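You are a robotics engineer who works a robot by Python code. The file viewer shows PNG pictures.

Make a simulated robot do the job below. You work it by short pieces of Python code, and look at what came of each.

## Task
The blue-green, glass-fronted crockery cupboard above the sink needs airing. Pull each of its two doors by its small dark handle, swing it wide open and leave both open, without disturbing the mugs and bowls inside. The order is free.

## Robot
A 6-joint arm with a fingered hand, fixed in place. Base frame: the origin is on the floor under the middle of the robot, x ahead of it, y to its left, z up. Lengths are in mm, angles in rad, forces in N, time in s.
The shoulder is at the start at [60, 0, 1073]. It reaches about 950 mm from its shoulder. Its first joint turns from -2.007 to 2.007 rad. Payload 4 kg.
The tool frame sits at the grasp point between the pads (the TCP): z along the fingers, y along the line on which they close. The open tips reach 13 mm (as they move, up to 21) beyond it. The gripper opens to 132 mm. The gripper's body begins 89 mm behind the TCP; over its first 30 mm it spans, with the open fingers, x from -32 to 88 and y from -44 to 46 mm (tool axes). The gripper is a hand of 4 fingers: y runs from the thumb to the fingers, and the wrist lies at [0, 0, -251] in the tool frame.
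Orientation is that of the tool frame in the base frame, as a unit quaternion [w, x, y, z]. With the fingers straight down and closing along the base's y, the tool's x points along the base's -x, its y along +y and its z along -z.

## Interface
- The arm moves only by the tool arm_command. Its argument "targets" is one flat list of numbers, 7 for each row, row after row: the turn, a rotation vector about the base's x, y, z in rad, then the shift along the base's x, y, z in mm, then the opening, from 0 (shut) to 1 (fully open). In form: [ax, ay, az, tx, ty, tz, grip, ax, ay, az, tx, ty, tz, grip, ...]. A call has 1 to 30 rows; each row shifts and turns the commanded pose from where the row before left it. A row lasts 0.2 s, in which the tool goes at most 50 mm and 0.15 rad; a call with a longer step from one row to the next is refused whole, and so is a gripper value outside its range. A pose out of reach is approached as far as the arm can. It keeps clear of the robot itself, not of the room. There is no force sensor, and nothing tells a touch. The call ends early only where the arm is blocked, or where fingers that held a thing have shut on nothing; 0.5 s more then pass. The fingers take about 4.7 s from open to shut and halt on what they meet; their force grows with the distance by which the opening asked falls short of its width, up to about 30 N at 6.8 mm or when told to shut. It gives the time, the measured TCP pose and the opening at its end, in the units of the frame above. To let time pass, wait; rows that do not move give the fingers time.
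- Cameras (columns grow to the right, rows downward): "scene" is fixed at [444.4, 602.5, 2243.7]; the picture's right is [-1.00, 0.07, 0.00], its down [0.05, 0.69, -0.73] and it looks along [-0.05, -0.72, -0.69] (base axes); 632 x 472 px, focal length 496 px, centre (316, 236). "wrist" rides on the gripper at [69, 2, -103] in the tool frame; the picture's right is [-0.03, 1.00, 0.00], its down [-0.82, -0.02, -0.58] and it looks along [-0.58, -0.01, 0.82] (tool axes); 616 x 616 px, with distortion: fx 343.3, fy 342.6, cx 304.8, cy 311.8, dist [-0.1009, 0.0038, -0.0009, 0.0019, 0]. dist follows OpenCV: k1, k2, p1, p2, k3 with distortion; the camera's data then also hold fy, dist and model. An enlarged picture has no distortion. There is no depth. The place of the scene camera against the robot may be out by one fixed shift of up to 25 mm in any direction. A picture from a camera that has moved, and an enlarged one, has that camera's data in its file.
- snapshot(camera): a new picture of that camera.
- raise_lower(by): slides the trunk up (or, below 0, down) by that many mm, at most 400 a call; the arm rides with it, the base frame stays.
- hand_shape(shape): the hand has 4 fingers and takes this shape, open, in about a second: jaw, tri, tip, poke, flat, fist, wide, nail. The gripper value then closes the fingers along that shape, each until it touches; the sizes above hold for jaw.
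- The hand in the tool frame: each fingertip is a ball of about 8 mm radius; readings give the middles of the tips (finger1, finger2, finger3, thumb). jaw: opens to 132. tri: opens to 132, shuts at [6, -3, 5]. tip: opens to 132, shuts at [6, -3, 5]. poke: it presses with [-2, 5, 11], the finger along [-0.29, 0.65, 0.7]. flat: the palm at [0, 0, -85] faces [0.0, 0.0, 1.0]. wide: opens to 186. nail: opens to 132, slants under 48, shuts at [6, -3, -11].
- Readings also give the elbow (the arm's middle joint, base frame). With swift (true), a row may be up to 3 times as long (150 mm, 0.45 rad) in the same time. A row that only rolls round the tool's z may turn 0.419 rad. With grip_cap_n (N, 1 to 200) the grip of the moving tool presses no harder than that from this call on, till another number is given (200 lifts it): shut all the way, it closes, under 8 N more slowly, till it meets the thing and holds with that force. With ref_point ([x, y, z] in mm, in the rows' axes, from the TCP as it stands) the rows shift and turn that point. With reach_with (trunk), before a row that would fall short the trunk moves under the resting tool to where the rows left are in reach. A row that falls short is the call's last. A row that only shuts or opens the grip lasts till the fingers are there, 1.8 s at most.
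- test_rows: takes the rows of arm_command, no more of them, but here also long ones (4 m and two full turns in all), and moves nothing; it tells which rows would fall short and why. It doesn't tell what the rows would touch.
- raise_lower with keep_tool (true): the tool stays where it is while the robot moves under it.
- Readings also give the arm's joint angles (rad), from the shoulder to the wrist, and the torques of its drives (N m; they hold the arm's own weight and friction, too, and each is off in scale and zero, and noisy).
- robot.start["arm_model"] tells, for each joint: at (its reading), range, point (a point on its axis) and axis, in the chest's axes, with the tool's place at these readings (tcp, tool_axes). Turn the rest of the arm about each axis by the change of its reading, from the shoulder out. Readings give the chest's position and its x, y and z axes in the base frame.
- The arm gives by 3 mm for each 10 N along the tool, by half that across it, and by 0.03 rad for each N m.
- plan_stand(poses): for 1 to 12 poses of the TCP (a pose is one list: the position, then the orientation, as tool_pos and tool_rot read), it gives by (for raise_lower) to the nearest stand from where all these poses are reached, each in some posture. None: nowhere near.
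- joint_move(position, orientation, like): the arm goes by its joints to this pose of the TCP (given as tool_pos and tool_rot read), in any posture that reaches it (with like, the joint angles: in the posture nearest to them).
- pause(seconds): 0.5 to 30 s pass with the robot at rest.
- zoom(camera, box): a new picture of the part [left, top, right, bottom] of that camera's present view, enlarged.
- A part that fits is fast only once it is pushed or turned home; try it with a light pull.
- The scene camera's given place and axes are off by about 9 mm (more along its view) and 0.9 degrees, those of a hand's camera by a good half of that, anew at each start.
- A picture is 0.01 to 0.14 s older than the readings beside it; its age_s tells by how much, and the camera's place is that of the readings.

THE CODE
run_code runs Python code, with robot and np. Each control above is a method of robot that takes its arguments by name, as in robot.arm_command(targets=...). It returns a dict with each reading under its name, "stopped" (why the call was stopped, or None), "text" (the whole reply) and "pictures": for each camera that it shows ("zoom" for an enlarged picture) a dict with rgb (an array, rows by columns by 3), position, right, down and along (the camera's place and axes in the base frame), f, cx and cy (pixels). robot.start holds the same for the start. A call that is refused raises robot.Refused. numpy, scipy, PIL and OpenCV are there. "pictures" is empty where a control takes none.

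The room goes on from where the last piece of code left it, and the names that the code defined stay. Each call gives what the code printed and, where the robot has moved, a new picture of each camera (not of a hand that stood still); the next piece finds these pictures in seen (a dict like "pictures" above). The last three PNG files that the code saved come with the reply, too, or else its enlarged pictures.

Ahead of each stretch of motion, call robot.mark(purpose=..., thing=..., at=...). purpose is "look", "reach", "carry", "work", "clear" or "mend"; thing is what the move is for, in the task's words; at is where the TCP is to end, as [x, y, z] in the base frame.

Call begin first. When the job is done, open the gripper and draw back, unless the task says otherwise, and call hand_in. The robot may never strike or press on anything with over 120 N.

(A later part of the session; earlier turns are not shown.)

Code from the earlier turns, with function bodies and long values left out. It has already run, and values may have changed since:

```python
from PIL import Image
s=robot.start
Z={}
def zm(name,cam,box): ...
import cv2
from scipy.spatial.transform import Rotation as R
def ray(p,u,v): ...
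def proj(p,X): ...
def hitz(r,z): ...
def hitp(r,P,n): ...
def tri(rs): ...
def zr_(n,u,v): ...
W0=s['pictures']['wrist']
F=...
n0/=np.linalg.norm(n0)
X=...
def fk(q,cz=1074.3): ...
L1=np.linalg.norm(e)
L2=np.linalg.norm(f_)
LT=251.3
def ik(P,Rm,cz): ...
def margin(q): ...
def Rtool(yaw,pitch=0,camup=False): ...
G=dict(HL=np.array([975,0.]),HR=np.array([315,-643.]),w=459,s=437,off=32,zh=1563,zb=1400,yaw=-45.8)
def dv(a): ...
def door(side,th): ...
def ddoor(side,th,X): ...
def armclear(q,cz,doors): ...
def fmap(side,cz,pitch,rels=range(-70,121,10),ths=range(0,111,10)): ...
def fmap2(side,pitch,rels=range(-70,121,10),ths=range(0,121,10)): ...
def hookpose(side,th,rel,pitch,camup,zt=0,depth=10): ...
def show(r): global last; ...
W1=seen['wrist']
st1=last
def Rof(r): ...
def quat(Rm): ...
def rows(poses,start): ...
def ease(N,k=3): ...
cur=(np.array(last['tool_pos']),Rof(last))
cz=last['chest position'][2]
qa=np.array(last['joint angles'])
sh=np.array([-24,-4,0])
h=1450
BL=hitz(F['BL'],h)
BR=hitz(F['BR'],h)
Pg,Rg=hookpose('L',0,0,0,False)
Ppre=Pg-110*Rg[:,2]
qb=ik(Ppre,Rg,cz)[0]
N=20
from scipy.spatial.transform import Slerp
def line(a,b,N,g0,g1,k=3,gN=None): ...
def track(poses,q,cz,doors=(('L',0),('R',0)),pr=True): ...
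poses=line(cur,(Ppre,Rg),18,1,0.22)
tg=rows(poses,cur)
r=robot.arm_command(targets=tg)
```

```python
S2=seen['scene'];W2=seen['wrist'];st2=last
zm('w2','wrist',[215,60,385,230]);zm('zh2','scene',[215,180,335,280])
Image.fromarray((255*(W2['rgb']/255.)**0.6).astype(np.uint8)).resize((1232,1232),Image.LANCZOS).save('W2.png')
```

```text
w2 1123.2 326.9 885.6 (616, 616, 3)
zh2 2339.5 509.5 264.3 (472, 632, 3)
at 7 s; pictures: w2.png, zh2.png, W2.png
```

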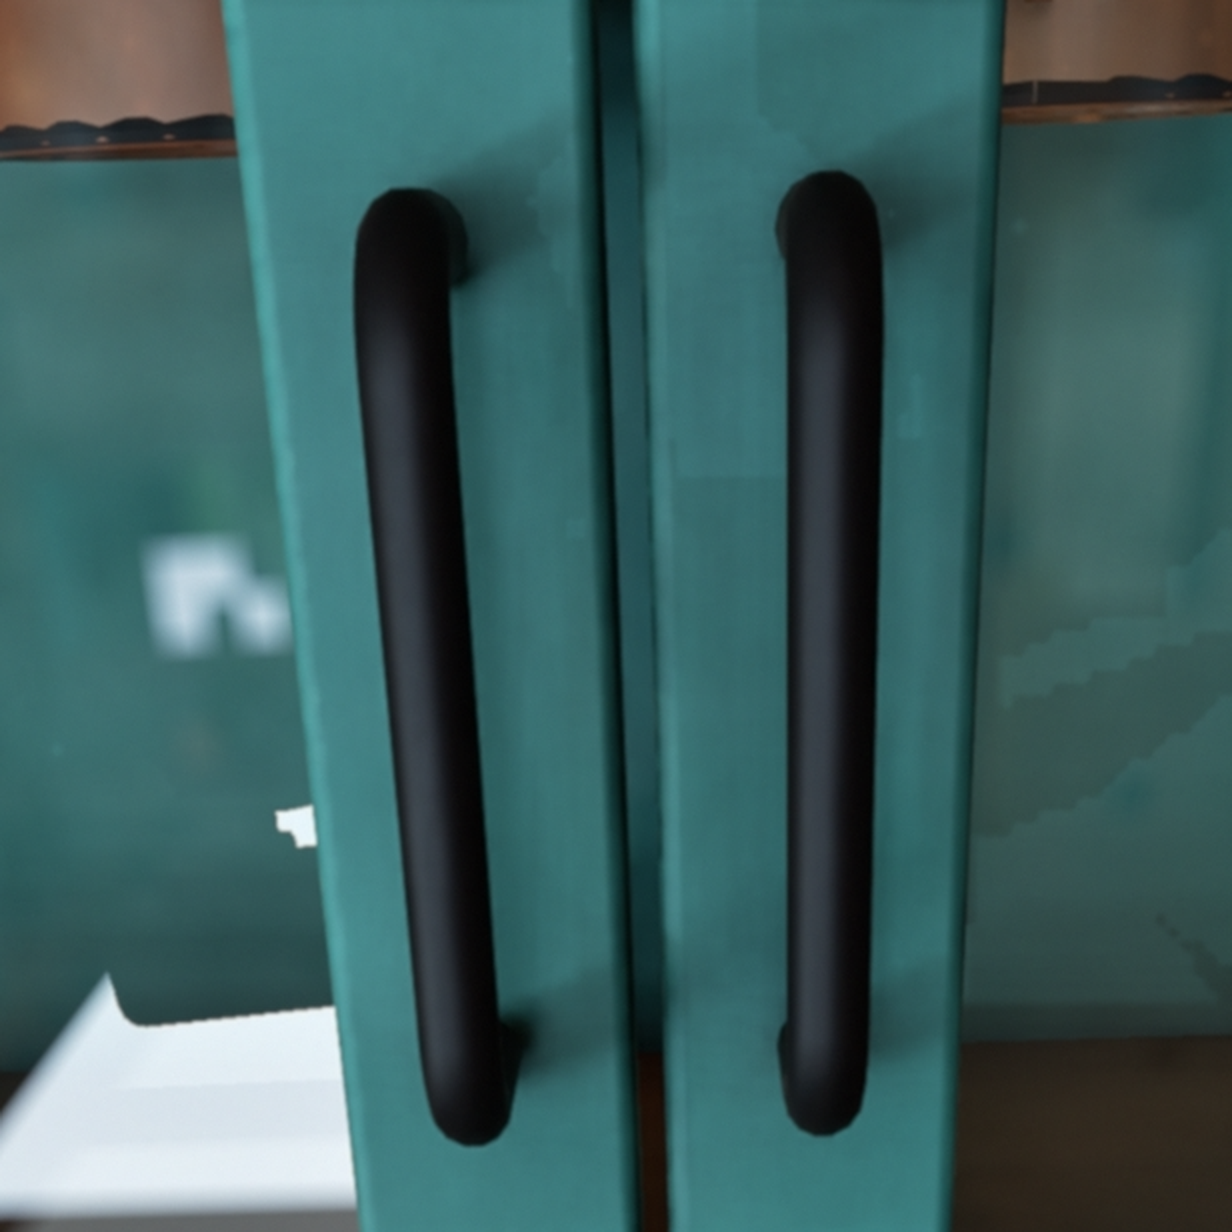

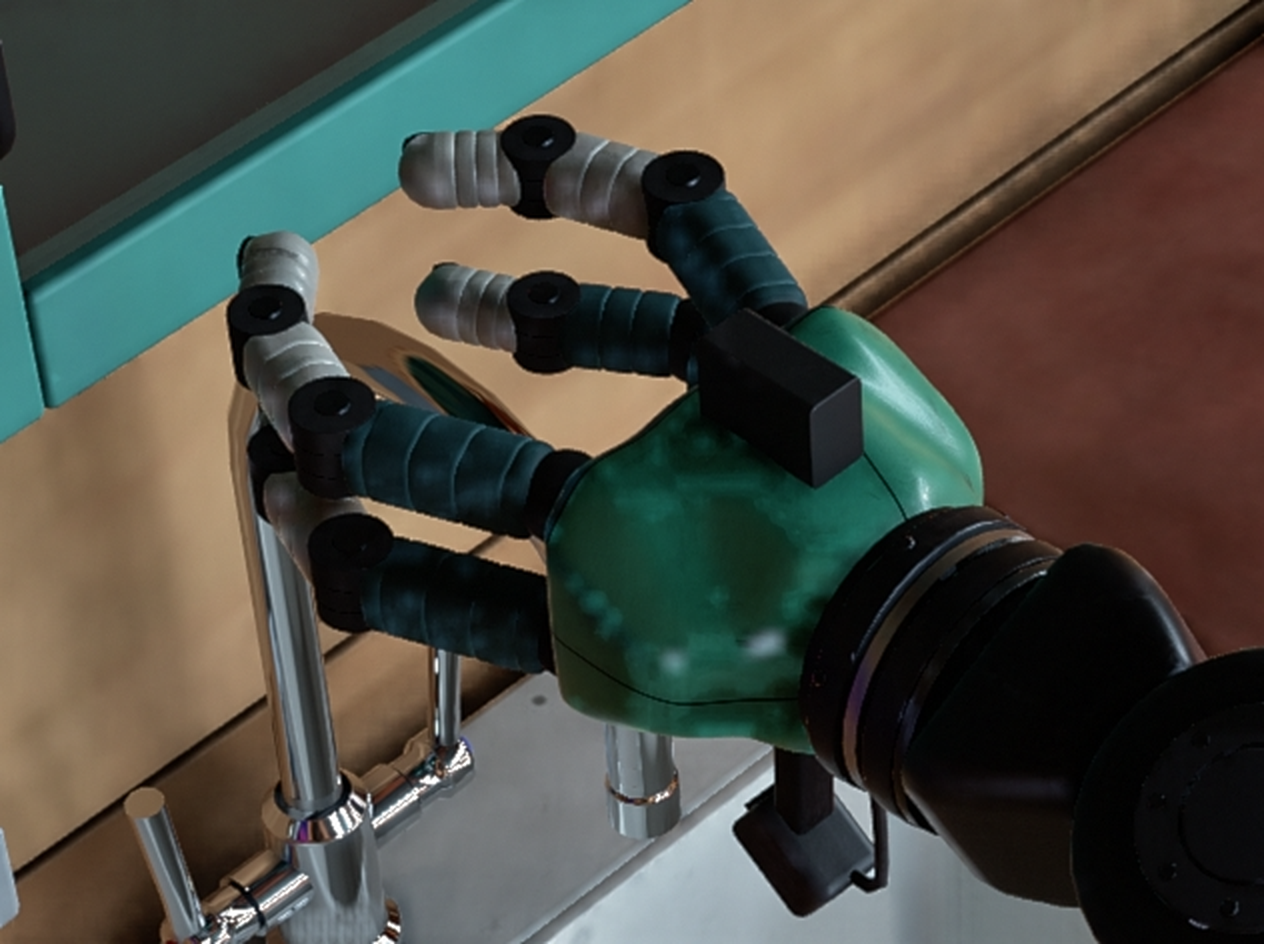

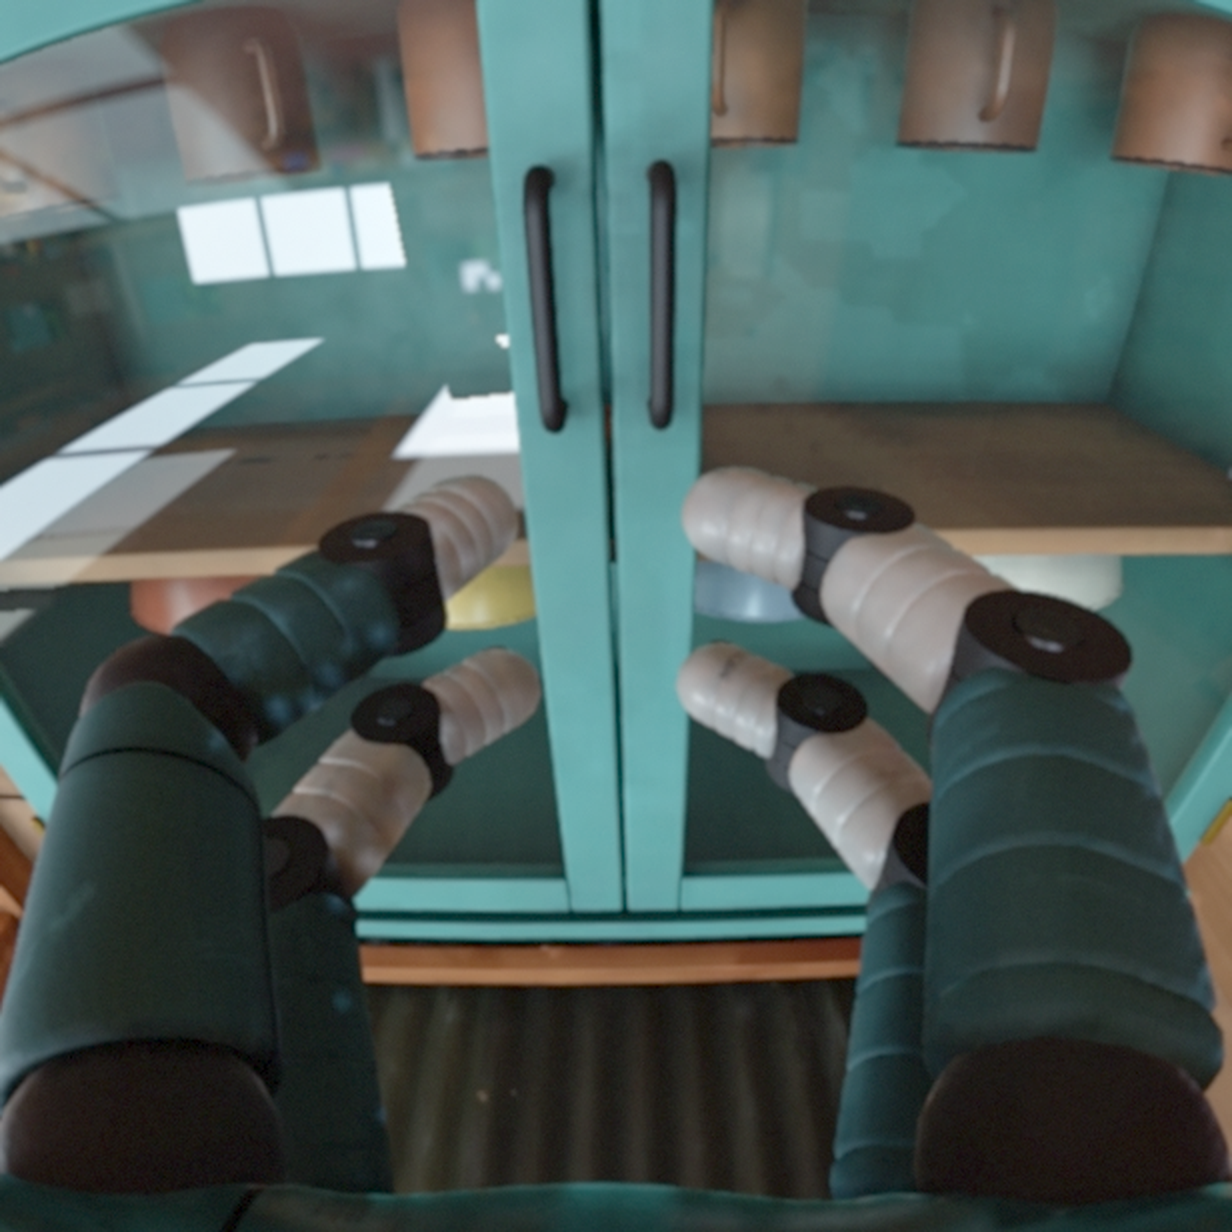

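```python
from scipy.optimize import least_squares
Z['W2']=W2;Z['W1']=W1;st0=s
ST={'w1':st1,'W1':st1,'w2':st2,'W2':st2}
def adj(p,x,st=None):
    q=dict(p)
    if st is None: dR=R.from_rotvec(x[3:6]).as_matrix();dp=x[:3]
    else: Rm=Rof(st);dR=R.from_rotvec(Rm@x[9:12]).as_matrix();dp=Rm@x[6:9]
    q['position']=np.array(p['position'])+dp
    for k in('right','down','along'): q[k]=dR@np.array(p[k])
    return q
names=['cx','cy','yaw','zb','w','hs','zlo','zhi','off','ha','hn','hz','st']
c0=[634,-270,-45.8,1450,431,21,1560,1648,31,433,2,1500,40]
def cpt(c,a,n,z): return np.r_[np.array([c['cx'],c['cy']])+dv(c['yaw']+90)*a-dv(c['yaw'])*n,z]  # a>0: left
def tip(st,i): return np.array(st['tool_pos'])+Rof(st)@np.array(st['fingertips'][i])
OBS=[('zl',203,815,lambda c:cpt(c,c['w'],0,c['zb']),4),('zr',729,643,lambda c:cpt(c,-c['w'],0,c['zb']),3),
('zm',523,863,lambda c:cpt(c,0,0,c['zb']),3),('zl',431,670,lambda c:cpt(c,c['w']-c['st'],0,c['zb']),4),('zr',621,712,lambda c:cpt(c,-c['w']+c['st'],0,c['zb']),3),
('zm',273,179,lambda c:cpt(c,c['hs'],0,c['zhi']),3),('zm',357,526,lambda c:cpt(c,c['hs'],0,c['zlo']),3),
('zm',448,86,lambda c:cpt(c,-c['hs'],0,c['zhi']),3),('zm',520,431,lambda c:cpt(c,-c['hs'],0,c['zlo']),3),
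('zl',56,625,lambda c:cpt(c,c['ha'],c['hn'],c['hz']),5),('zr',741,456,lambda c:cpt(c,-c['ha'],c['hn'],c['hz']),3),
('w1',984,562,lambda c:cpt(c,c['w'],0,c['zb']),5),('w1',851,517,lambda c:cpt(c,c['w']-c['st'],0,c['zb']),5),('w1',969,851,lambda c:cpt(c,c['ha'],c['hn'],c['hz']),5),
('w2',820,228,lambda c:cpt(c,c['hs'],0,c['zlo']),7),('w2',426,242,lambda c:cpt(c,-c['hs'],0,c['zlo']),7),
('w2',814,1050,lambda c:cpt(c,c['hs'],0,c['zhi']),7),('w2',487,1056,lambda c:cpt(c,-c['hs'],0,c['zhi']),7),
('zh2',437,170,lambda c:tip(st2,2),6),('zh2',450,299,lambda c:tip(st2,3),6),('zh2',281,268,lambda c:tip(st2,1),6),
('zh1',730,752,lambda c:tip(st1,0),10),('zh1',508,765,lambda c:tip(st1,1),10),('zh',700,787,lambda c:tip(st0,0),10),('zh',544,797,lambda c:tip(st0,1),10),
('W2',728,513,lambda c:tip(st2,0),4),('W2',714,681,lambda c:tip(st2,1),4),('W2',505,685,lambda c:tip(st2,2),4),('W2',473,521,lambda c:tip(st2,3),4)]
LIN=[('zm',409,410,lambda c:cpt(c,c['hs'],c['off'],0)),('zm',578,320,lambda c:cpt(c,-c['hs'],c['off'],0)),
('w2',835,400,lambda c:cpt(c,c['hs'],c['off'],0)),('w2',829,1000,lambda c:cpt(c,c['hs'],c['off'],0)),
('w2',408,400,lambda c:cpt(c,-c['hs'],c['off'],0)),('w2',457,1000,lambda c:cpt(c,-c['hs'],c['off'],0))]
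def res(x):
    c=dict(zip(names,x[12:]));o=[]
    for n,u,v,f,sg in OBS: o+=list(((proj(adj(Z[n],x,ST.get(n)),f(c))+.5)*2-.5-[u,v])/sg)
    for n,u,v,f in LIN:
        O,d=ray(adj(Z[n],x,ST.get(n)),(u+.5)/2-.5,(v+.5)/2-.5);e=f(c)-O;o.append((d[0]*e[1]-d[1]*e[0])/np.hypot(*d[:2])/0.5)
    return np.r_[o,x[:3]/17,x[3:6]/0.012,x[6:9]/4,x[9:12]/0.007]
def fit():
    global X,C
    sol=least_squares(res,np.r_[np.zeros(12),c0],x_scale='jac');X=sol.x;C=dict(zip(names,X[12:]))
    sd=np.sqrt(np.diag(np.linalg.inv(sol.jac.T@sol.jac)))
    print(X[:12]);print({k:(round(float(v),1),round(float(e),1)) for (k,v),e in zip(C.items(),sd[12:])});print(sol.fun.round(1))
    G.update(HL=cpt(C,C['ha'],C['hn'],0)[:2],HR=cpt(C,-C['ha'],C['hn'],0)[:2],w=C['ha']-2,s=C['ha']-C['hs'],off=C['off']-C['hn'],zh=(C['zlo']+C['zhi'])/2,zb=C['zb'],yaw=C['yaw']);print(G,door('L',0)[4],door('R',0)[4])
fit()
pc=adj(Z['zh2'],X);Rm=Rof(st2);T=np.array(st2['tool_pos'])
for nm,u,v,xx in(('f3 dip',538,135,-27),('f3 pip',684,174,-28),('f2 dip',266,309,-27),('f2 pip',334,403,-28),('th ip',543,293,9),('f2 mcp',560,480,-18),('f3 mcp',780,320,-18),('wrist',1250,800,0)):
    print(nm,Rm.T@(hitp(ray(pc,u/2,v/2),T+Rm[:,0]*xx,Rm[:,0])-T))
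for u,v in((735,826),(800,915),(873,848),(775,790)): print('cam',Rm.T@(hitp(ray(pc,u/2,v/2),T+Rm[:,1]*14,Rm[:,1])-T))
```

```text
[19.    -6.744 -3.119 -0.002 -0.001  0.015  1.555  3.243  2.696 -0.007  0.011  0.002]
{'cx': (698.5, 1.1), 'cy': (-300.1, 1.5), 'yaw': (-44.9, 0.2), 'zb': (1422.0, 1.8), 'w': (446.2, 1.5), 'hs': (22.0, 0.2), 'zlo': (1535.6, 1.3), 'zhi': (1626.2, 1.1), 'off': (31.6, 0.9), 'ha': (447.1, 1.6), 'hn': (2.5, 1.1), 'hz': (1477.2, 1.9), 'st': (38.9, 0.7)}
[-0.4 -0.1 -0.2  0.5  0.2  0.1  0.1 -0.6  0.6 -0.   0.2 -0.2 -0.3  0.2  0.1 -0.2 -0.2  0.2  0.4  0.5 -0.3 -0.6 -0.2  0.1  0.3 -0.3 -0.  -0.1  0.2
  0.1  0.1  0.1 -0.2 -0.4 -0.3  0.1 -0.2 -0.1  0.2  0.5 -1.1  0.7  0.3 -0.5  1.1 -0.7 -0.7  0.5 -0.2  0.2  0.1  1.1  1.  -1.4 -1.1  0.6 -0.4 -0.2
  0.3 -0.4  0.2 -0.3  0.5  0.   1.1 -0.4 -0.2 -0.2 -0.1  1.3  0.4  0.8  0.7 -0.9  1.6  0.2]
{'HL': array([1012.406,   18.295]), 'HR': array([ 381.037, -614.967]), 'w': np.float64(445.114992064925), 's': np.float64(425.10106229513485), 'off': np.float64(29.102532415492398), 'zh': np.float64(1580.935451281441), 'zb': np.float64(1422.0336030464657), 'yaw': np.float64(-44.914175185962975)} [ 691.655 -262.199 1580.935] [ 660.569 -293.378 1580.935]
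f3 dip [-27.    -37.104 -11.648]
f3 pip [-28.    -47.823 -44.162]
f2 dip [-27.     38.002 -12.445]
f2 pip [-28.     48.263 -44.63 ]
th ip [  9.    -30.382 -16.797]
f2 mcp [-18.     26.637 -84.805]
f3 mcp [-18.    -36.436 -82.73 ]
wrist [  -0.     -12.534 -228.779]
cam [  68.019   14.    -115.611]
cam [  81.623   14.    -133.758]
cam [  45.573   14.    -155.486]
cam [  48.433   14.    -128.074]
at 7 s; pictures: none, as the robot has not moved
```

```python
for pitch in (0,10,20,30,45):
    print('pitch',pitch,end=': ')
    for th in range(0,96,5):
        for rel in range(-40,150):
            P,Rm=hookpose('L',th,rel,pitch,False,zt=-22,depth=11)
            if np.linalg.norm(P-LT*Rm[:,2]-[60,0,1282])<L1+L2-3: print((th,rel),end=' ');break
    print()
for cz_ in (860,890,920,950,980):
  for pitch in (40,50,60):
    print('cz',cz_,'pitch',pitch,end=': ')
    for th in range(0,111,10):
        ok=[]
        for rel in range(-60,61,5):
            P,Rm=hookpose('R',th,rel,pitch,False)
            qs=[q for q in ik(P,Rm,cz_) if margin(np.r_[q[:6],0])>0.03]
            if qs and armclear(qs[0],cz_,[('R',th)])>10: ok.append(rel)
        runs=np.split(ok,np.where(np.diff(ok)>5)[0]+1) if ok else []
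        print(th,['%d..%d'%(r[0],r[-1]) for r in runs],end=' ')
    print()
```

```text
pitch 0: (0, -40) (5, -40) (10, -40) (15, -40) (20, -39) (25, -35) (30, -30) (35, -24) (40, -15) (45, -6) (50, 5) (55, 18) (60, 30) (65, 44) (70, 57) (75, 70) (80, 84) (85, 98) (90, 112) (95, 127) 
pitch 10: (0, -40) (5, -40) (10, -40) (15, -40) (20, -40) (25, -40) (30, -36) (35, -29) (40, -21) (45, -11) (50, 0) (55, 12) (60, 25) (65, 39) (70, 52) (75, 66) (80, 80) (85, 93) (90, 107) (95, 122) 
pitch 20: (0, -40) (5, -40) (10, -40) (15, -40) (20, -40) (25, -40) (30, -40) (35, -36) (40, -28) (45, -18) (50, -6) (55, 6) (60, 20) (65, 34) (70, 48) (75, 62) (80, 76) (85, 90) (90, 104) (95, 119) 
pitch 30: (0, -40) (5, -40) (10, -40) (15, -40) (20, -40) (25, -40) (30, -40) (35, -40) (40, -36) (45, -26) (50, -14) (55, -1) (60, 14) (65, 28) (70, 43) (75, 58) (80, 72) (85, 87) (90, 102) (95, 117) 
pitch 45: (0, -40) (5, -40) (10, -40) (15, -40) (20, -40) (25, -40) (30, -40) (35, -40) (40, -40) (45, -40) (50, -32) (55, -16) (60, 1) (65, 18) (70, 35) (75, 51) (80, 68) (85, 85) (90, 101) (95, 119) 
cz 860 pitch 40: 0 [] 10 [] 20 ['-40..40'] 30 ['-50..60'] 40 ['-55..60'] 50 ['-50..15'] 60 ['-45..25'] 70 ['-25..30'] 80 ['10..10'] 90 [] 100 [] 110 [] 
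cz 860 pitch 50: 0 [] 10 ['-30..5'] 20 ['-50..50'] 30 ['-60..60'] 40 ['-60..60'] 50 ['-60..10'] 60 ['-60..20'] 70 ['-60..45'] 80 ['-30..25'] 90 [] 100 [] 110 [] 
cz 860 pitch 60: 0 [] 10 ['-30..10'] 20 ['-60..60'] 30 ['-60..60'] 40 ['-60..60'] 50 ['-60..20'] 60 ['-60..20'] 70 ['-60..40'] 80 ['-60..60'] 90 ['-60..35'] 100 [] 110 [] 
cz 890 pitch 40: 0 [] 10 ['-40..20'] 20 ['-50..50'] 30 ['-60..60'] 40 ['-60..15', '35..60'] 50 ['-60..10'] 60 ['-60..20'] 70 ['-45..30'] 80 ['-10..10'] 90 [] 100 [] 110 [] 
cz 890 pitch 50: 0 [] 10 ['-45..25'] 20 ['-60..60'] 30 ['-60..60'] 40 ['-60..60'] 50 ['-60..5'] 60 ['-60..15'] 70 ['-60..40'] 80 ['-60..25'] 90 ['0..15'] 100 [] 110 [] 
cz 890 pitch 60: 0 [] 10 ['-50..30'] 20 ['-60..60'] 30 ['-60..60'] 40 ['-60..60'] 50 ['-60..10'] 60 ['-60..15'] 70 ['-60..35'] 80 ['-60..60'] 90 ['-60..35'] 100 ['20..30'] 110 [] 
cz 920 pitch 40: 0 ['-20..-20'] 10 ['-50..30'] 20 ['-60..60'] 30 ['-60..60'] 40 ['-60..5', '45..60'] 50 ['-60..5'] 60 ['-60..15'] 70 ['-60..30'] 80 ['-35..10'] 90 [] 100 [] 110 [] 
cz 920 pitch 50: 0 ['-30..-10'] 10 ['-60..40'] 20 ['-60..60'] 30 ['-60..60'] 40 ['-60..15', '35..60'] 50 ['-60..0'] 60 ['-60..10'] 70 ['-55..35'] 80 ['-60..25'] 90 ['-60..15'] 100 [] 110 [] 
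cz 920 pitch 60: 0 [] 10 ['-60..40'] 20 ['-60..60'] 30 ['-60..60'] 40 ['-60..60'] 50 ['-60..5'] 60 ['-60..10'] 70 ['-60..30'] 80 ['-60..60'] 90 ['-60..35'] 100 ['-60..-40', '-15..30'] 110 [] 
cz 950 pitch 40: 0 ['-45..5'] 10 ['-60..40'] 20 ['-60..60'] 30 ['-60..60'] 40 ['-60..0', '50..60'] 50 ['-60..0'] 60 ['-40..10'] 70 ['-10..30'] 80 ['10..10'] 90 ['0..10'] 100 [] 110 [] 
cz 950 pitch 50: 0 ['-50..10'] 10 ['-60..45'] 20 ['-60..60'] 30 ['-60..60'] 40 ['-60..5', '45..60'] 50 ['-60..0'] 60 ['-45..10'] 70 ['-15..30'] 80 ['5..25'] 90 ['-60..15'] 100 [] 110 [] 
cz 950 pitch 60: 0 ['-45..5'] 10 ['-60..55'] 20 ['-60..60'] 30 ['-60..60'] 40 ['-60..60'] 50 ['-60..5'] 60 ['-55..10'] 70 ['-25..30'] 80 ['-5..60'] 90 ['-10..35'] 100 ['-60..30'] 110 [] 
cz 980 pitch 40: 0 ['-55..15'] 10 ['-60..50'] 20 ['-60..60'] 30 ['-60..60'] 40 ['-60..-5', '55..60'] 50 ['-55..-5'] 60 ['-25..10'] 70 ['5..30'] 80 [] 90 ['-25..-20'] 100 [] 110 [] 
cz 980 pitch 50: 0 ['-60..20'] 10 ['-60..55'] 20 ['-60..60'] 30 ['-60..60'] 40 ['-60..5', '45..60'] 50 ['-60..-5'] 60 ['-30..10'] 70 ['0..30'] 80 ['20..25'] 90 [] 100 ['-60..-55', '0..15'] 110 [] 
cz 980 pitch 60: 0 ['-60..20'] 10 ['-60..60'] 20 ['-60..60'] 30 ['-60..60'] 40 ['-60..60'] 50 ['-60..0'] 60 ['-35..10'] 70 ['-10..30'] 80 ['15..60'] 90 ['25..35'] 100 ['-55..30'] 110 ['-60..-60', '30..35']
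at 7 s; pictures: none, as the robot has not moved
```

```python
lat=np.r_[dv(C['yaw']+90),0];nn=np.r_[-dv(C['yaw']),0]
W0a=adj(W0,X,st0);W1a=adj(W1,X,st1);zwa=adj(Z['zw'],X,st0)
for u,v in((1150,415),(1000,555),(790,765),(220,556),(600,842)):
    P=hitz(ray(zwa,u/2,v/2),0);print(P,P@lat,P@nn)
for nm,a,b in(('jar',(597,213),(538,185)),('can',(467,41),(419,53)),('table corner',(318,28),(314,40)),('sink corner',(193,165),(222,143))):
    P,e=tri([ray(W0a,*a),ray(W1a,*b)]);print(nm,P,e,P@lat,P@nn)
p=zm('refl','wrist',[350,0,616,266])
a=p['rgb'].astype(float);lab=cv2.cvtColor(p['rgb'],cv2.COLOR_RGB2LAB);lab[...,0]=cv2.createCLAHE(6,(4,4)).apply(lab[...,0])
Image.fromarray(cv2.cvtColor(lab,cv2.COLOR_LAB2RGB)).resize((1232,1232),Image.LANCZOS).save('refl.png')
Image.fromarray((255*(W1['rgb']/255.)**0.6).astype(np.uint8)).resize((1232,1232),Image.LANCZOS).save('W1.png')
Image.fromarray((255*(W0['rgb']/255.)**0.6).astype(np.uint8)).resize((1232,1232),Image.LANCZOS).save('W0.png')
```

```text
[753.36  596.365   0.   ] 954.2325034695701 -112.44124095320754
[916.038 440.866   0.   ] 958.9713634907336 -337.4344224915243
[1205.914  184.824    0.   ] 982.3176036027252 -723.491509765196
[ 890.919 -515.455    0.   ] 264.0038063625411 -994.8532804000744
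[1324.394  -84.686    0.   ] 875.112401707165 -997.682075000311
jar [571.153 671.753 840.259] [np.float64(3.0735083261210563), np.float64(3.0735083261210105)] 878.97319914985 69.81842162662727
can [313.74  308.397 944.192] [np.float64(1.41868957436244), np.float64(1.4186895743625048)] 439.9110418441027 -4.437246713046259
table corner [268.54  133.201 685.162] [np.float64(0.08794937234082605), np.float64(0.08794937234076927)] 283.93049527214424 -96.12436593786636
sink corner [458.095 -55.338 940.446] [np.float64(0.13199191643340596), np.float64(0.1319919164333399)] 284.2479737965207 -363.4785644901252
refl 562.6 -72.4 691.2 (616, 616, 3)
at 7 s; pictures: refl.png, W1.png, W0.png
```

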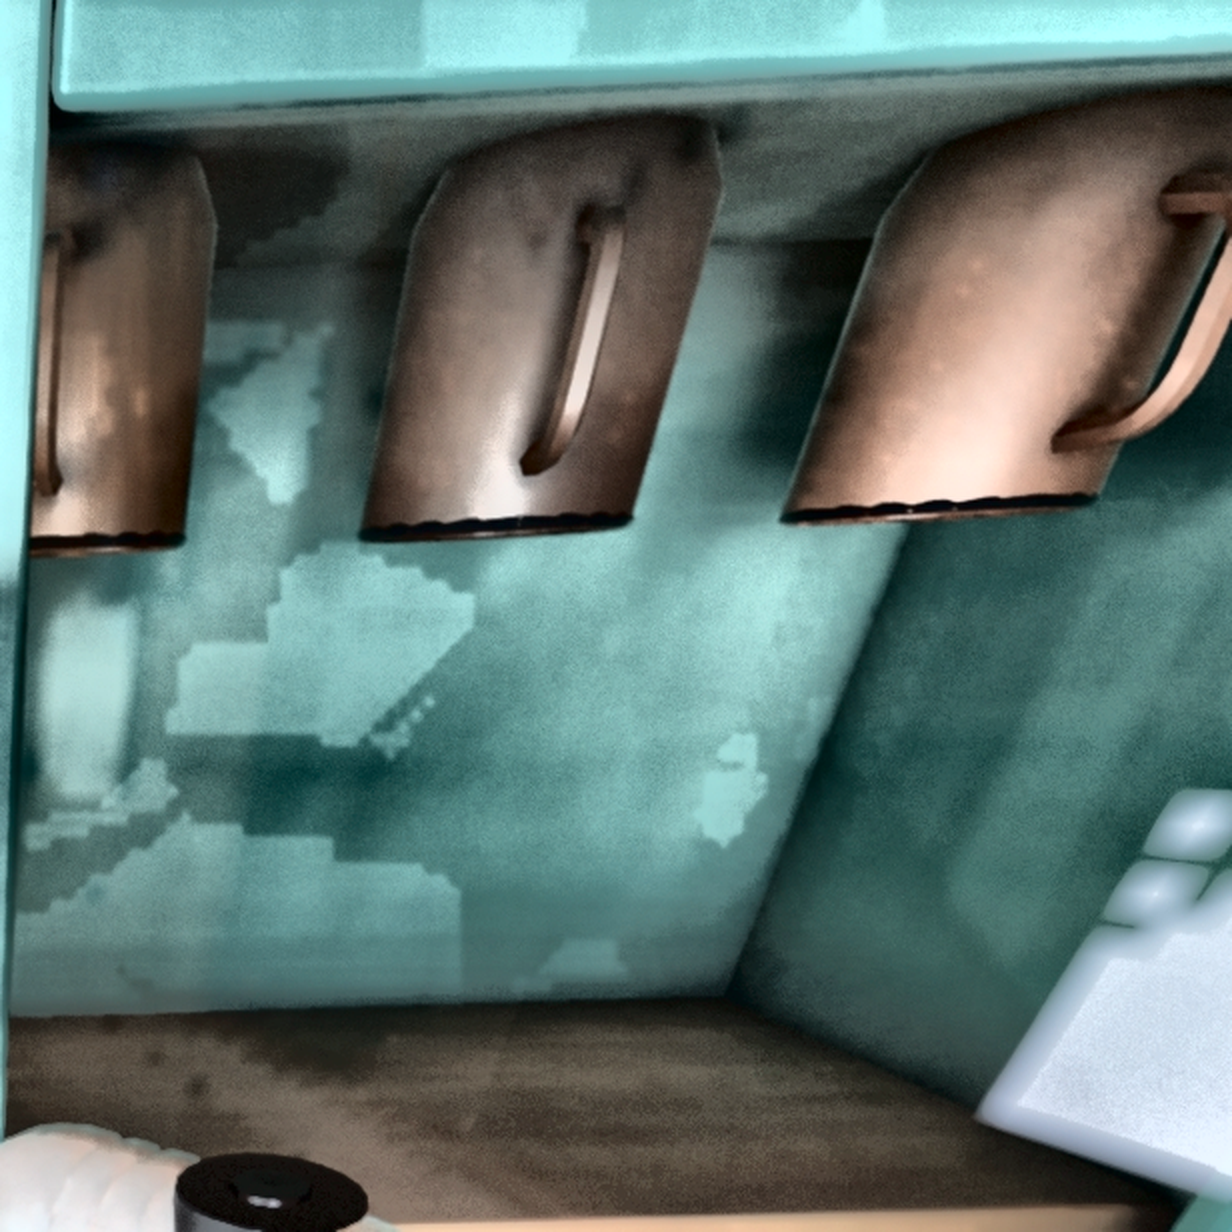

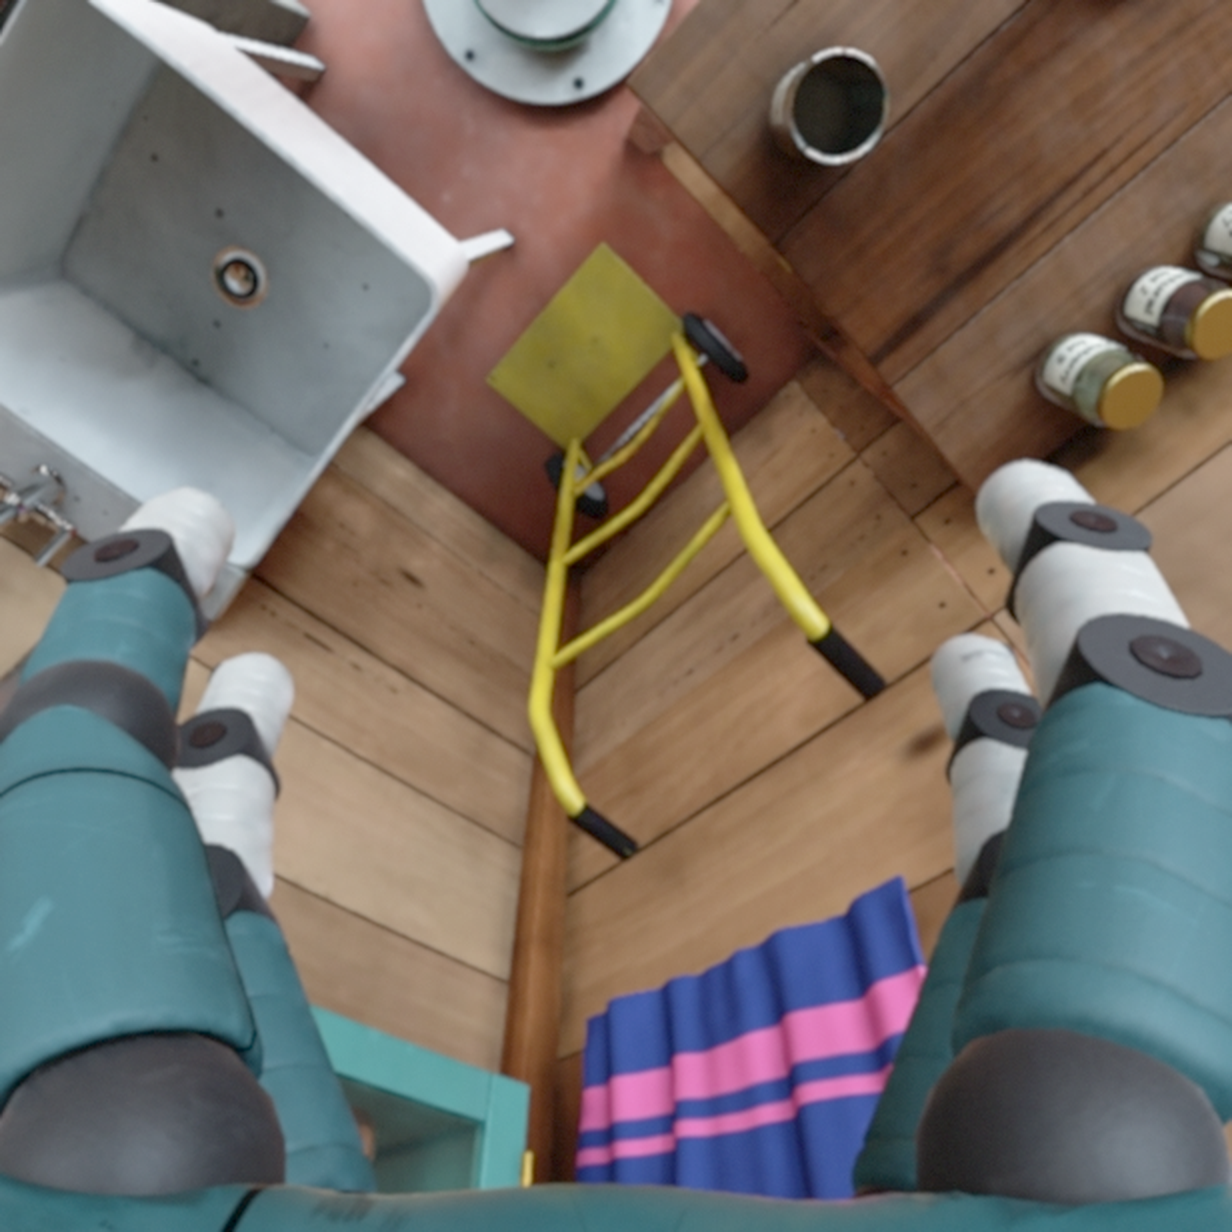

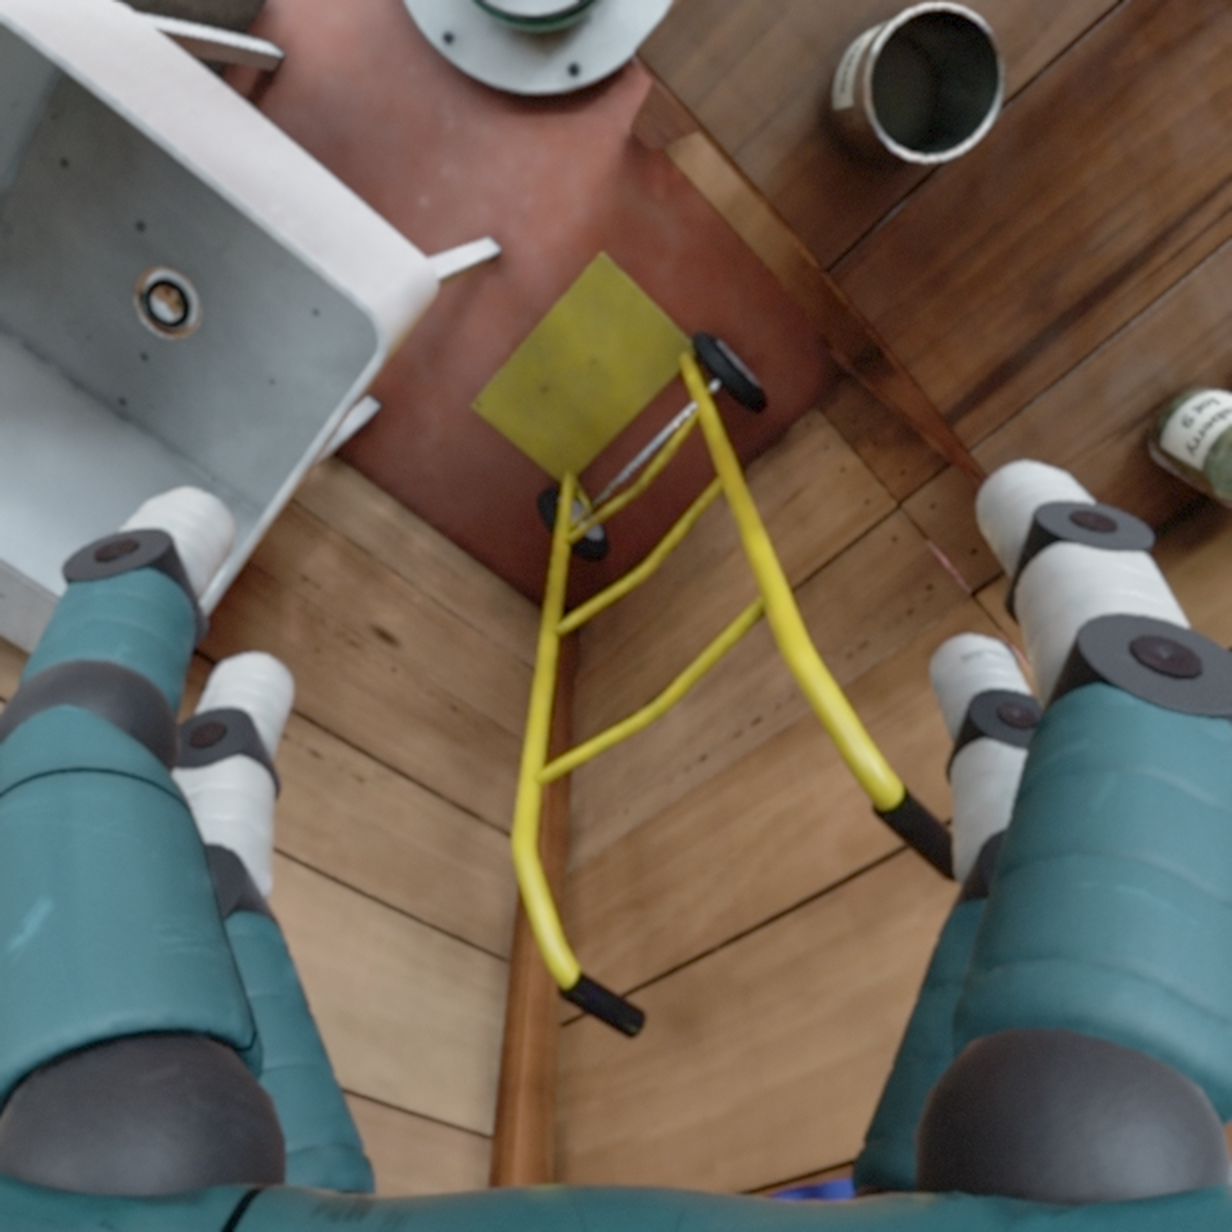

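```python
cmd=(np.array([556.7,-157.6,1604.1]),Rg)
def go(poses,**kw):
    global cmd
    r=robot.arm_command(targets=rows(poses,cmd),**kw);show(r);cmd=poses[-1][:2]
    print('cmd',cmd[0],'err',np.array(r['tool_pos'])-cmd[0],R.from_matrix(Rof(r)@cmd[1].T).as_rotvec());return r
RL=Rtool(-55);BLb=door('L',0)[4].copy();BLb[2]=1575
Pn=BLb-35*RL[:,2]
poses=line(cmd,(Pn,RL),7,0.22,0.17,k=2)
robot.mark(purpose='reach',thing='handle of the left cupboard door',at=[float(v) for v in BLb])
r=go(poses);st3=last
zm('w3','wrist',[190,70,420,300]);zm('s3','scene',[150,140,270,230])
```

```text
rows 7 max turn 0.027 max step 23.5
stopped None
clock 9.1
tool_pos [671.4, -233.1, 1575.2]
tool_rot [0.626, 0.326, 0.628, -0.327]
opening 22.7
fingertips [[17.5, 19.8, 5.5], [-17.8, 20.0, 4.9], [-17.9, -19.5, 4.8], [17.8, -19.0, 4.5]]
joint angles [0.059, 0.358, 0.0, 1.532, -1.812, 0.942, 0.394]
joint torques [0.02, -15.59, -1.19, -7.76, -0.93, 0.59, -0.17]
chest position [0.1, -1.1, 1281.6]
trunk travel left (down, up) [-989.0, 1.0]
cmd [ 671.58  -233.528 1575.   ] err [-0.18   0.428  0.2  ] [ 0.     0.003 -0.   ]
w3 851.7 309.0 645.3 (616, 616, 3)
s3 2599.5 871.9 503.5 (472, 632, 3)
at 9 s; pictures: scene, wrist, w3.png, s3.png
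```

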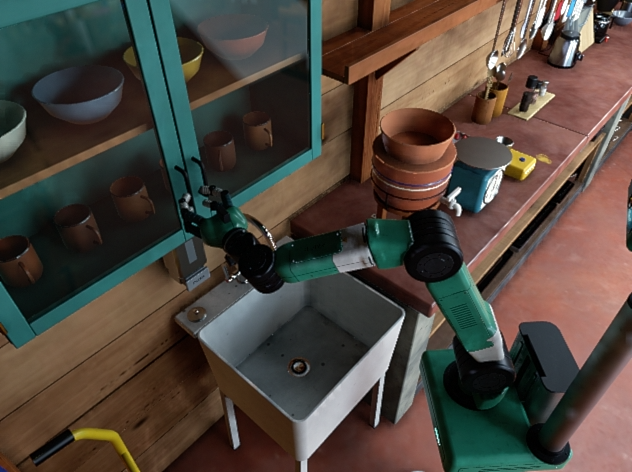

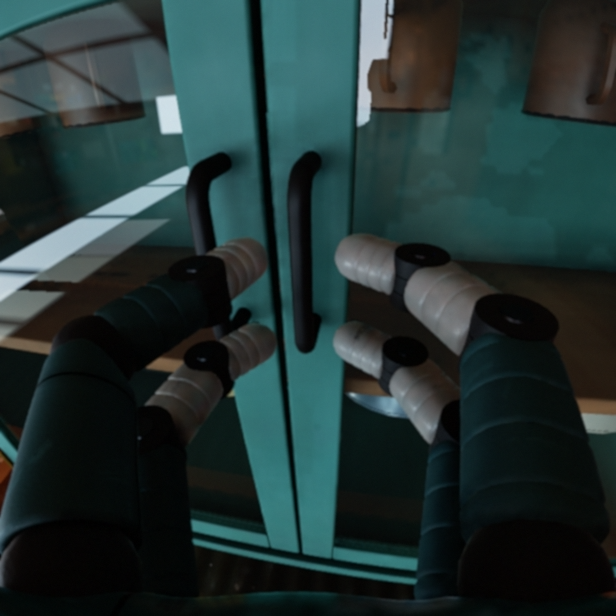

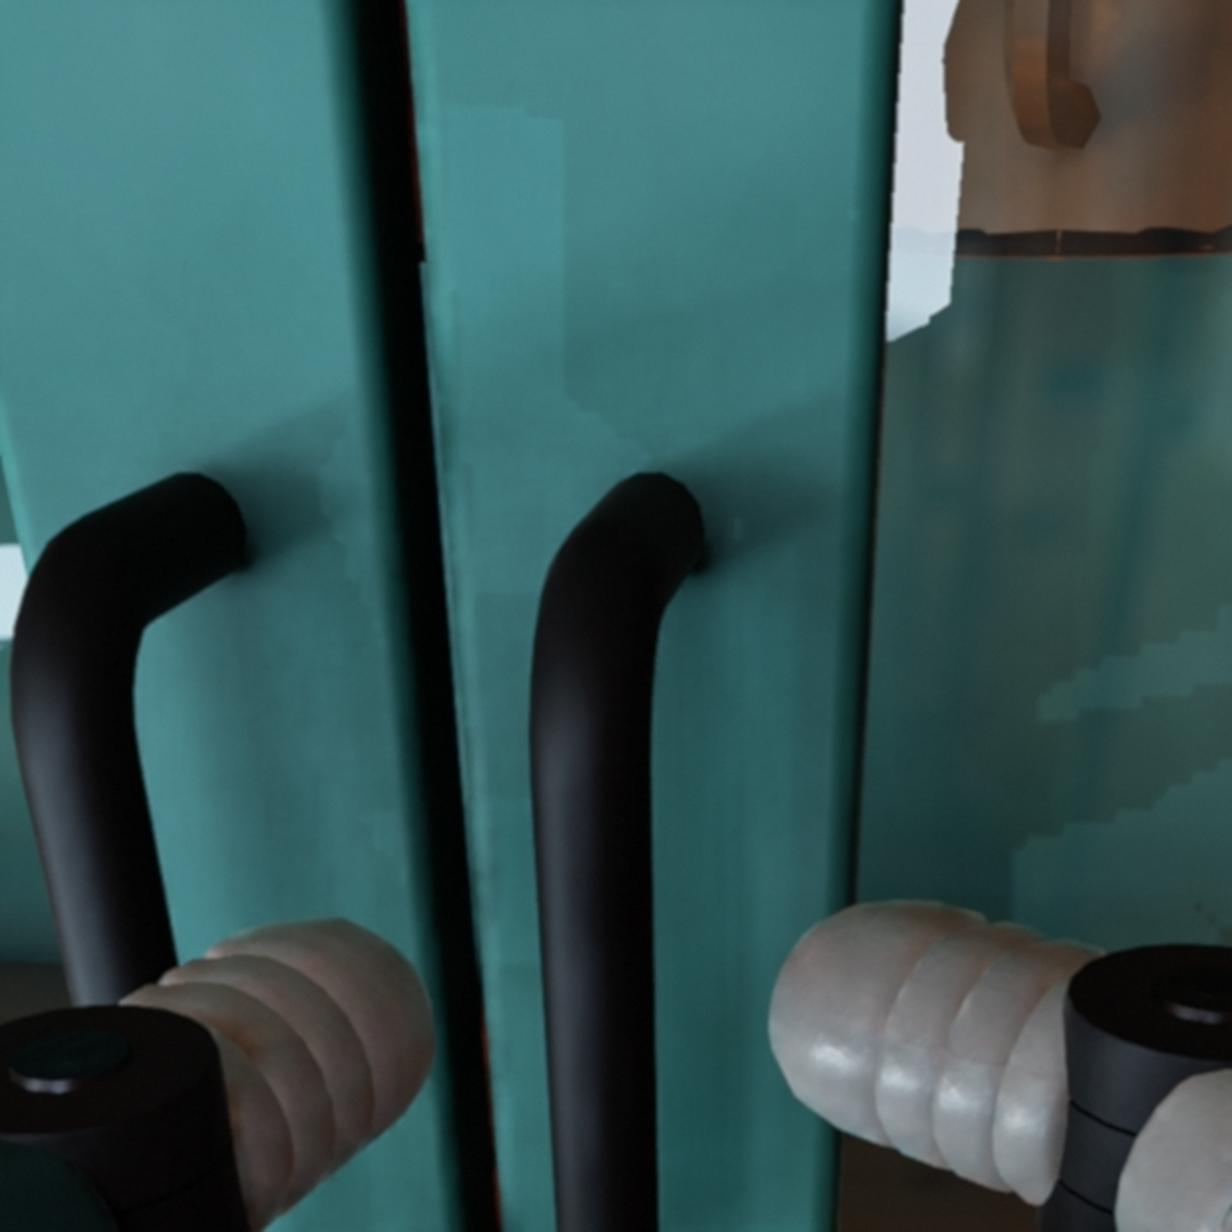

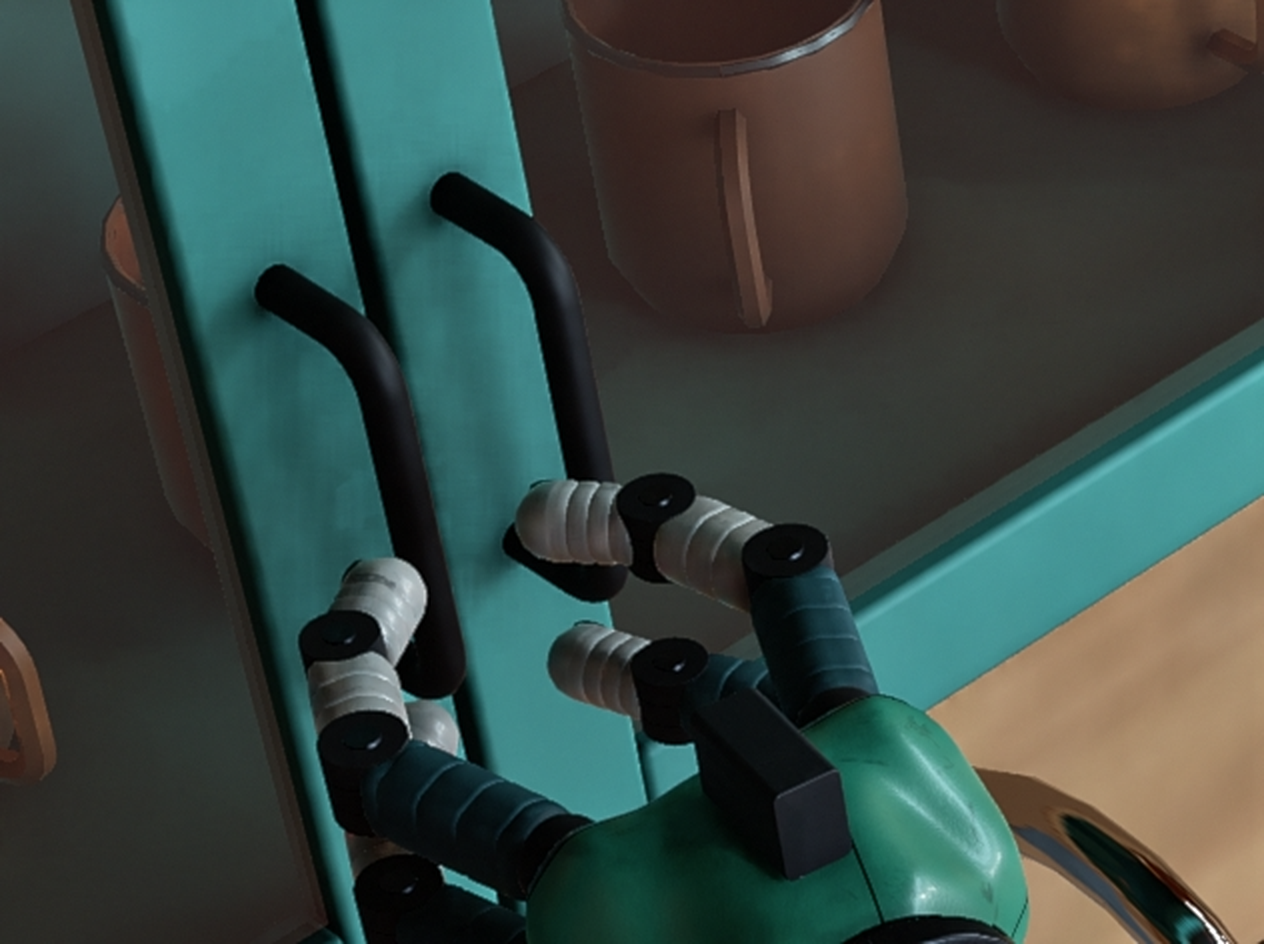

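```python
ST['w3']=st3
OBS+=[('w3',652,526,lambda c:cpt(c,c['hs'],0,c['zlo']),6),('w3',193,528,lambda c:cpt(c,-c['hs'],0,c['zlo']),6),
('w3',872,1012,lambda c:tip(st3,0),10),('w3',331,1026,lambda c:tip(st3,3),10),
('s3',558,521,lambda c:tip(st3,2),6),('s3',587,660,lambda c:tip(st3,3),6),('s3',384,599,lambda c:tip(st3,1),6),('s3',418,739,lambda c:tip(st3,0),6)]
LIN+=[('w3',592,780,lambda c:cpt(c,c['hs'],c['off'],0)),('w3',606,1200,lambda c:cpt(c,c['hs'],c['off'],0)),('w3',108,900,lambda c:cpt(c,-c['hs'],c['off'],0))]
fit();print(RL.T@(door('L',0)[4]-cmd[0]))
pc=adj(Z['s3'],X);Rm=Rof(st3);T=np.array(st3['tool_pos'])
for nm,u,v,xx in(('f3 dip',655,495,-27),('f3 pip',786,547,-28),('f2 dip',338,634,-27),('f2 pip',362,737,-28),('th ip',668,659,9),('f2 mcp',560,860,-18),('f3 mcp',838,722,-18)):
    print(nm,Rm.T@(hitp(ray(pc,u/2,v/2),T+Rm[:,0]*xx,Rm[:,0])-T))
```

```text
[16.716 -3.729 -2.533 -0.004 -0.003  0.017  0.975  1.882  1.33  -0.011  0.011  0.   ]
{'cx': (699.8, 0.5), 'cy': (-301.3, 0.9), 'yaw': (-44.8, 0.2), 'zb': (1422.7, 1.1), 'w': (447.6, 1.1), 'hs': (22.2, 0.2), 'zlo': (1536.2, 0.6), 'zhi': (1627.4, 0.7), 'off': (31.7, 0.8), 'ha': (448.5, 1.2), 'hn': (2.5, 1.1), 'hz': (1477.9, 1.3), 'st': (39.0, 0.7)}
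[-0.4  0.  -0.2  0.5  0.4  0.   0.2 -0.5  0.6 -0.  -0.3 -0.3 -0.5  0.6 -0.  -0.5  0.   0.4  0.4  0.5 -0.4 -0.6 -0.3  0.2  0.2 -0.1  0.2 -0.1  0.3
  0.1  0.2  0.1 -0.3 -0.8 -0.3 -0.4  0.1  0.6  0.5  1.1 -0.8  1.4  0.1 -0.7  0.9 -1.  -0.7  0.4 -0.2  0.2  1.  -0.5  1.7 -3.1 -0.1 -1.   0.9 -1.8
 -0.7  0.7 -0.2 -0.3 -0.2  2.7 -2.3  3.1  0.7 -0.1  0.3 -0.3  0.3 -0.5 -0.1 -1.5  0.8 -0.4  0.5 -0.3  0.8  0.2 -0.4 -0.4 -0.2  1.  -0.2 -0.1 -0.4
 -0.2  1.4  0.2  0.5  0.3 -1.6  1.6  0. ]
{'HL': array([1014.062,   18.753]), 'HR': array([ 381.931, -617.794]), 'w': np.float64(446.54829672182854), 's': np.float64(426.3009305654437), 'off': np.float64(29.177724752004973), 'zh': np.float64(1581.7715354402972), 'zb': np.float64(1422.6794953744793), 'yaw': np.float64(-44.8005443812605)} [ 692.97  -263.175 1581.772] [ 661.617 -294.747 1581.772]
[-6.772  0.517 36.554]
f3 dip [-27.    -33.56  -11.089]
f3 pip [-28.    -45.063 -43.348]
f2 dip [-27.     36.782 -11.643]
f2 pip [-28.     47.883 -43.932]
th ip [  9.    -27.498 -16.39 ]
f2 mcp [-18.     31.213 -87.679]
f3 mcp [-18.    -30.553 -85.301]
at 9 s; pictures: none, as the robot has not moved
```

```python
BLb=door('L',0)[4].copy();BLb[2]=1576
Pg=BLb+1.0*RL[:,2]
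poses=line(cmd,(Pg,RL),4,0.17,0.14,k=2,gN=2)+[(Pg,RL,0.0)]
robot.mark(purpose='reach',thing='handle of the left cupboard door',at=[float(v) for v in Pg])
r=go(poses,grip_cap_n=20);st4=last
zm('w4','wrist',[170,150,440,420]);zm('s4','scene',[150,140,270,230])
```

```text
rows 5 max turn 0.000 max step 12.5
stopped None
clock 11.8
tool_pos [691.6, -264.4, 1576.9]
tool_rot [0.627, 0.326, 0.628, -0.327]
opening 0.1
fingertips [[18.2, 4.1, 2.6], [-18.1, 3.6, 3.5], [-17.1, -6.8, 3.8], [17.7, -6.3, 4.3]]
joint angles [0.12, 0.422, 0.0, 1.424, -1.808, 0.876, 0.36]
joint torques [-1.32, -17.33, -1.29, -7.77, -0.93, 0.39, -0.1]
chest position [-0.1, -1.5, 1281.6]
trunk travel left (down, up) [-989.0, 1.0]
cmd [ 693.543 -263.994 1576.   ] err [-1.943 -0.406  0.9  ] [-0.001  0.002  0.   ]
w4 752.1 308.6 370.7 (616, 616, 3)
s4 2599.5 871.9 503.5 (472, 632, 3)
at 12 s; pictures: scene, wrist, w4.png, s4.png
```

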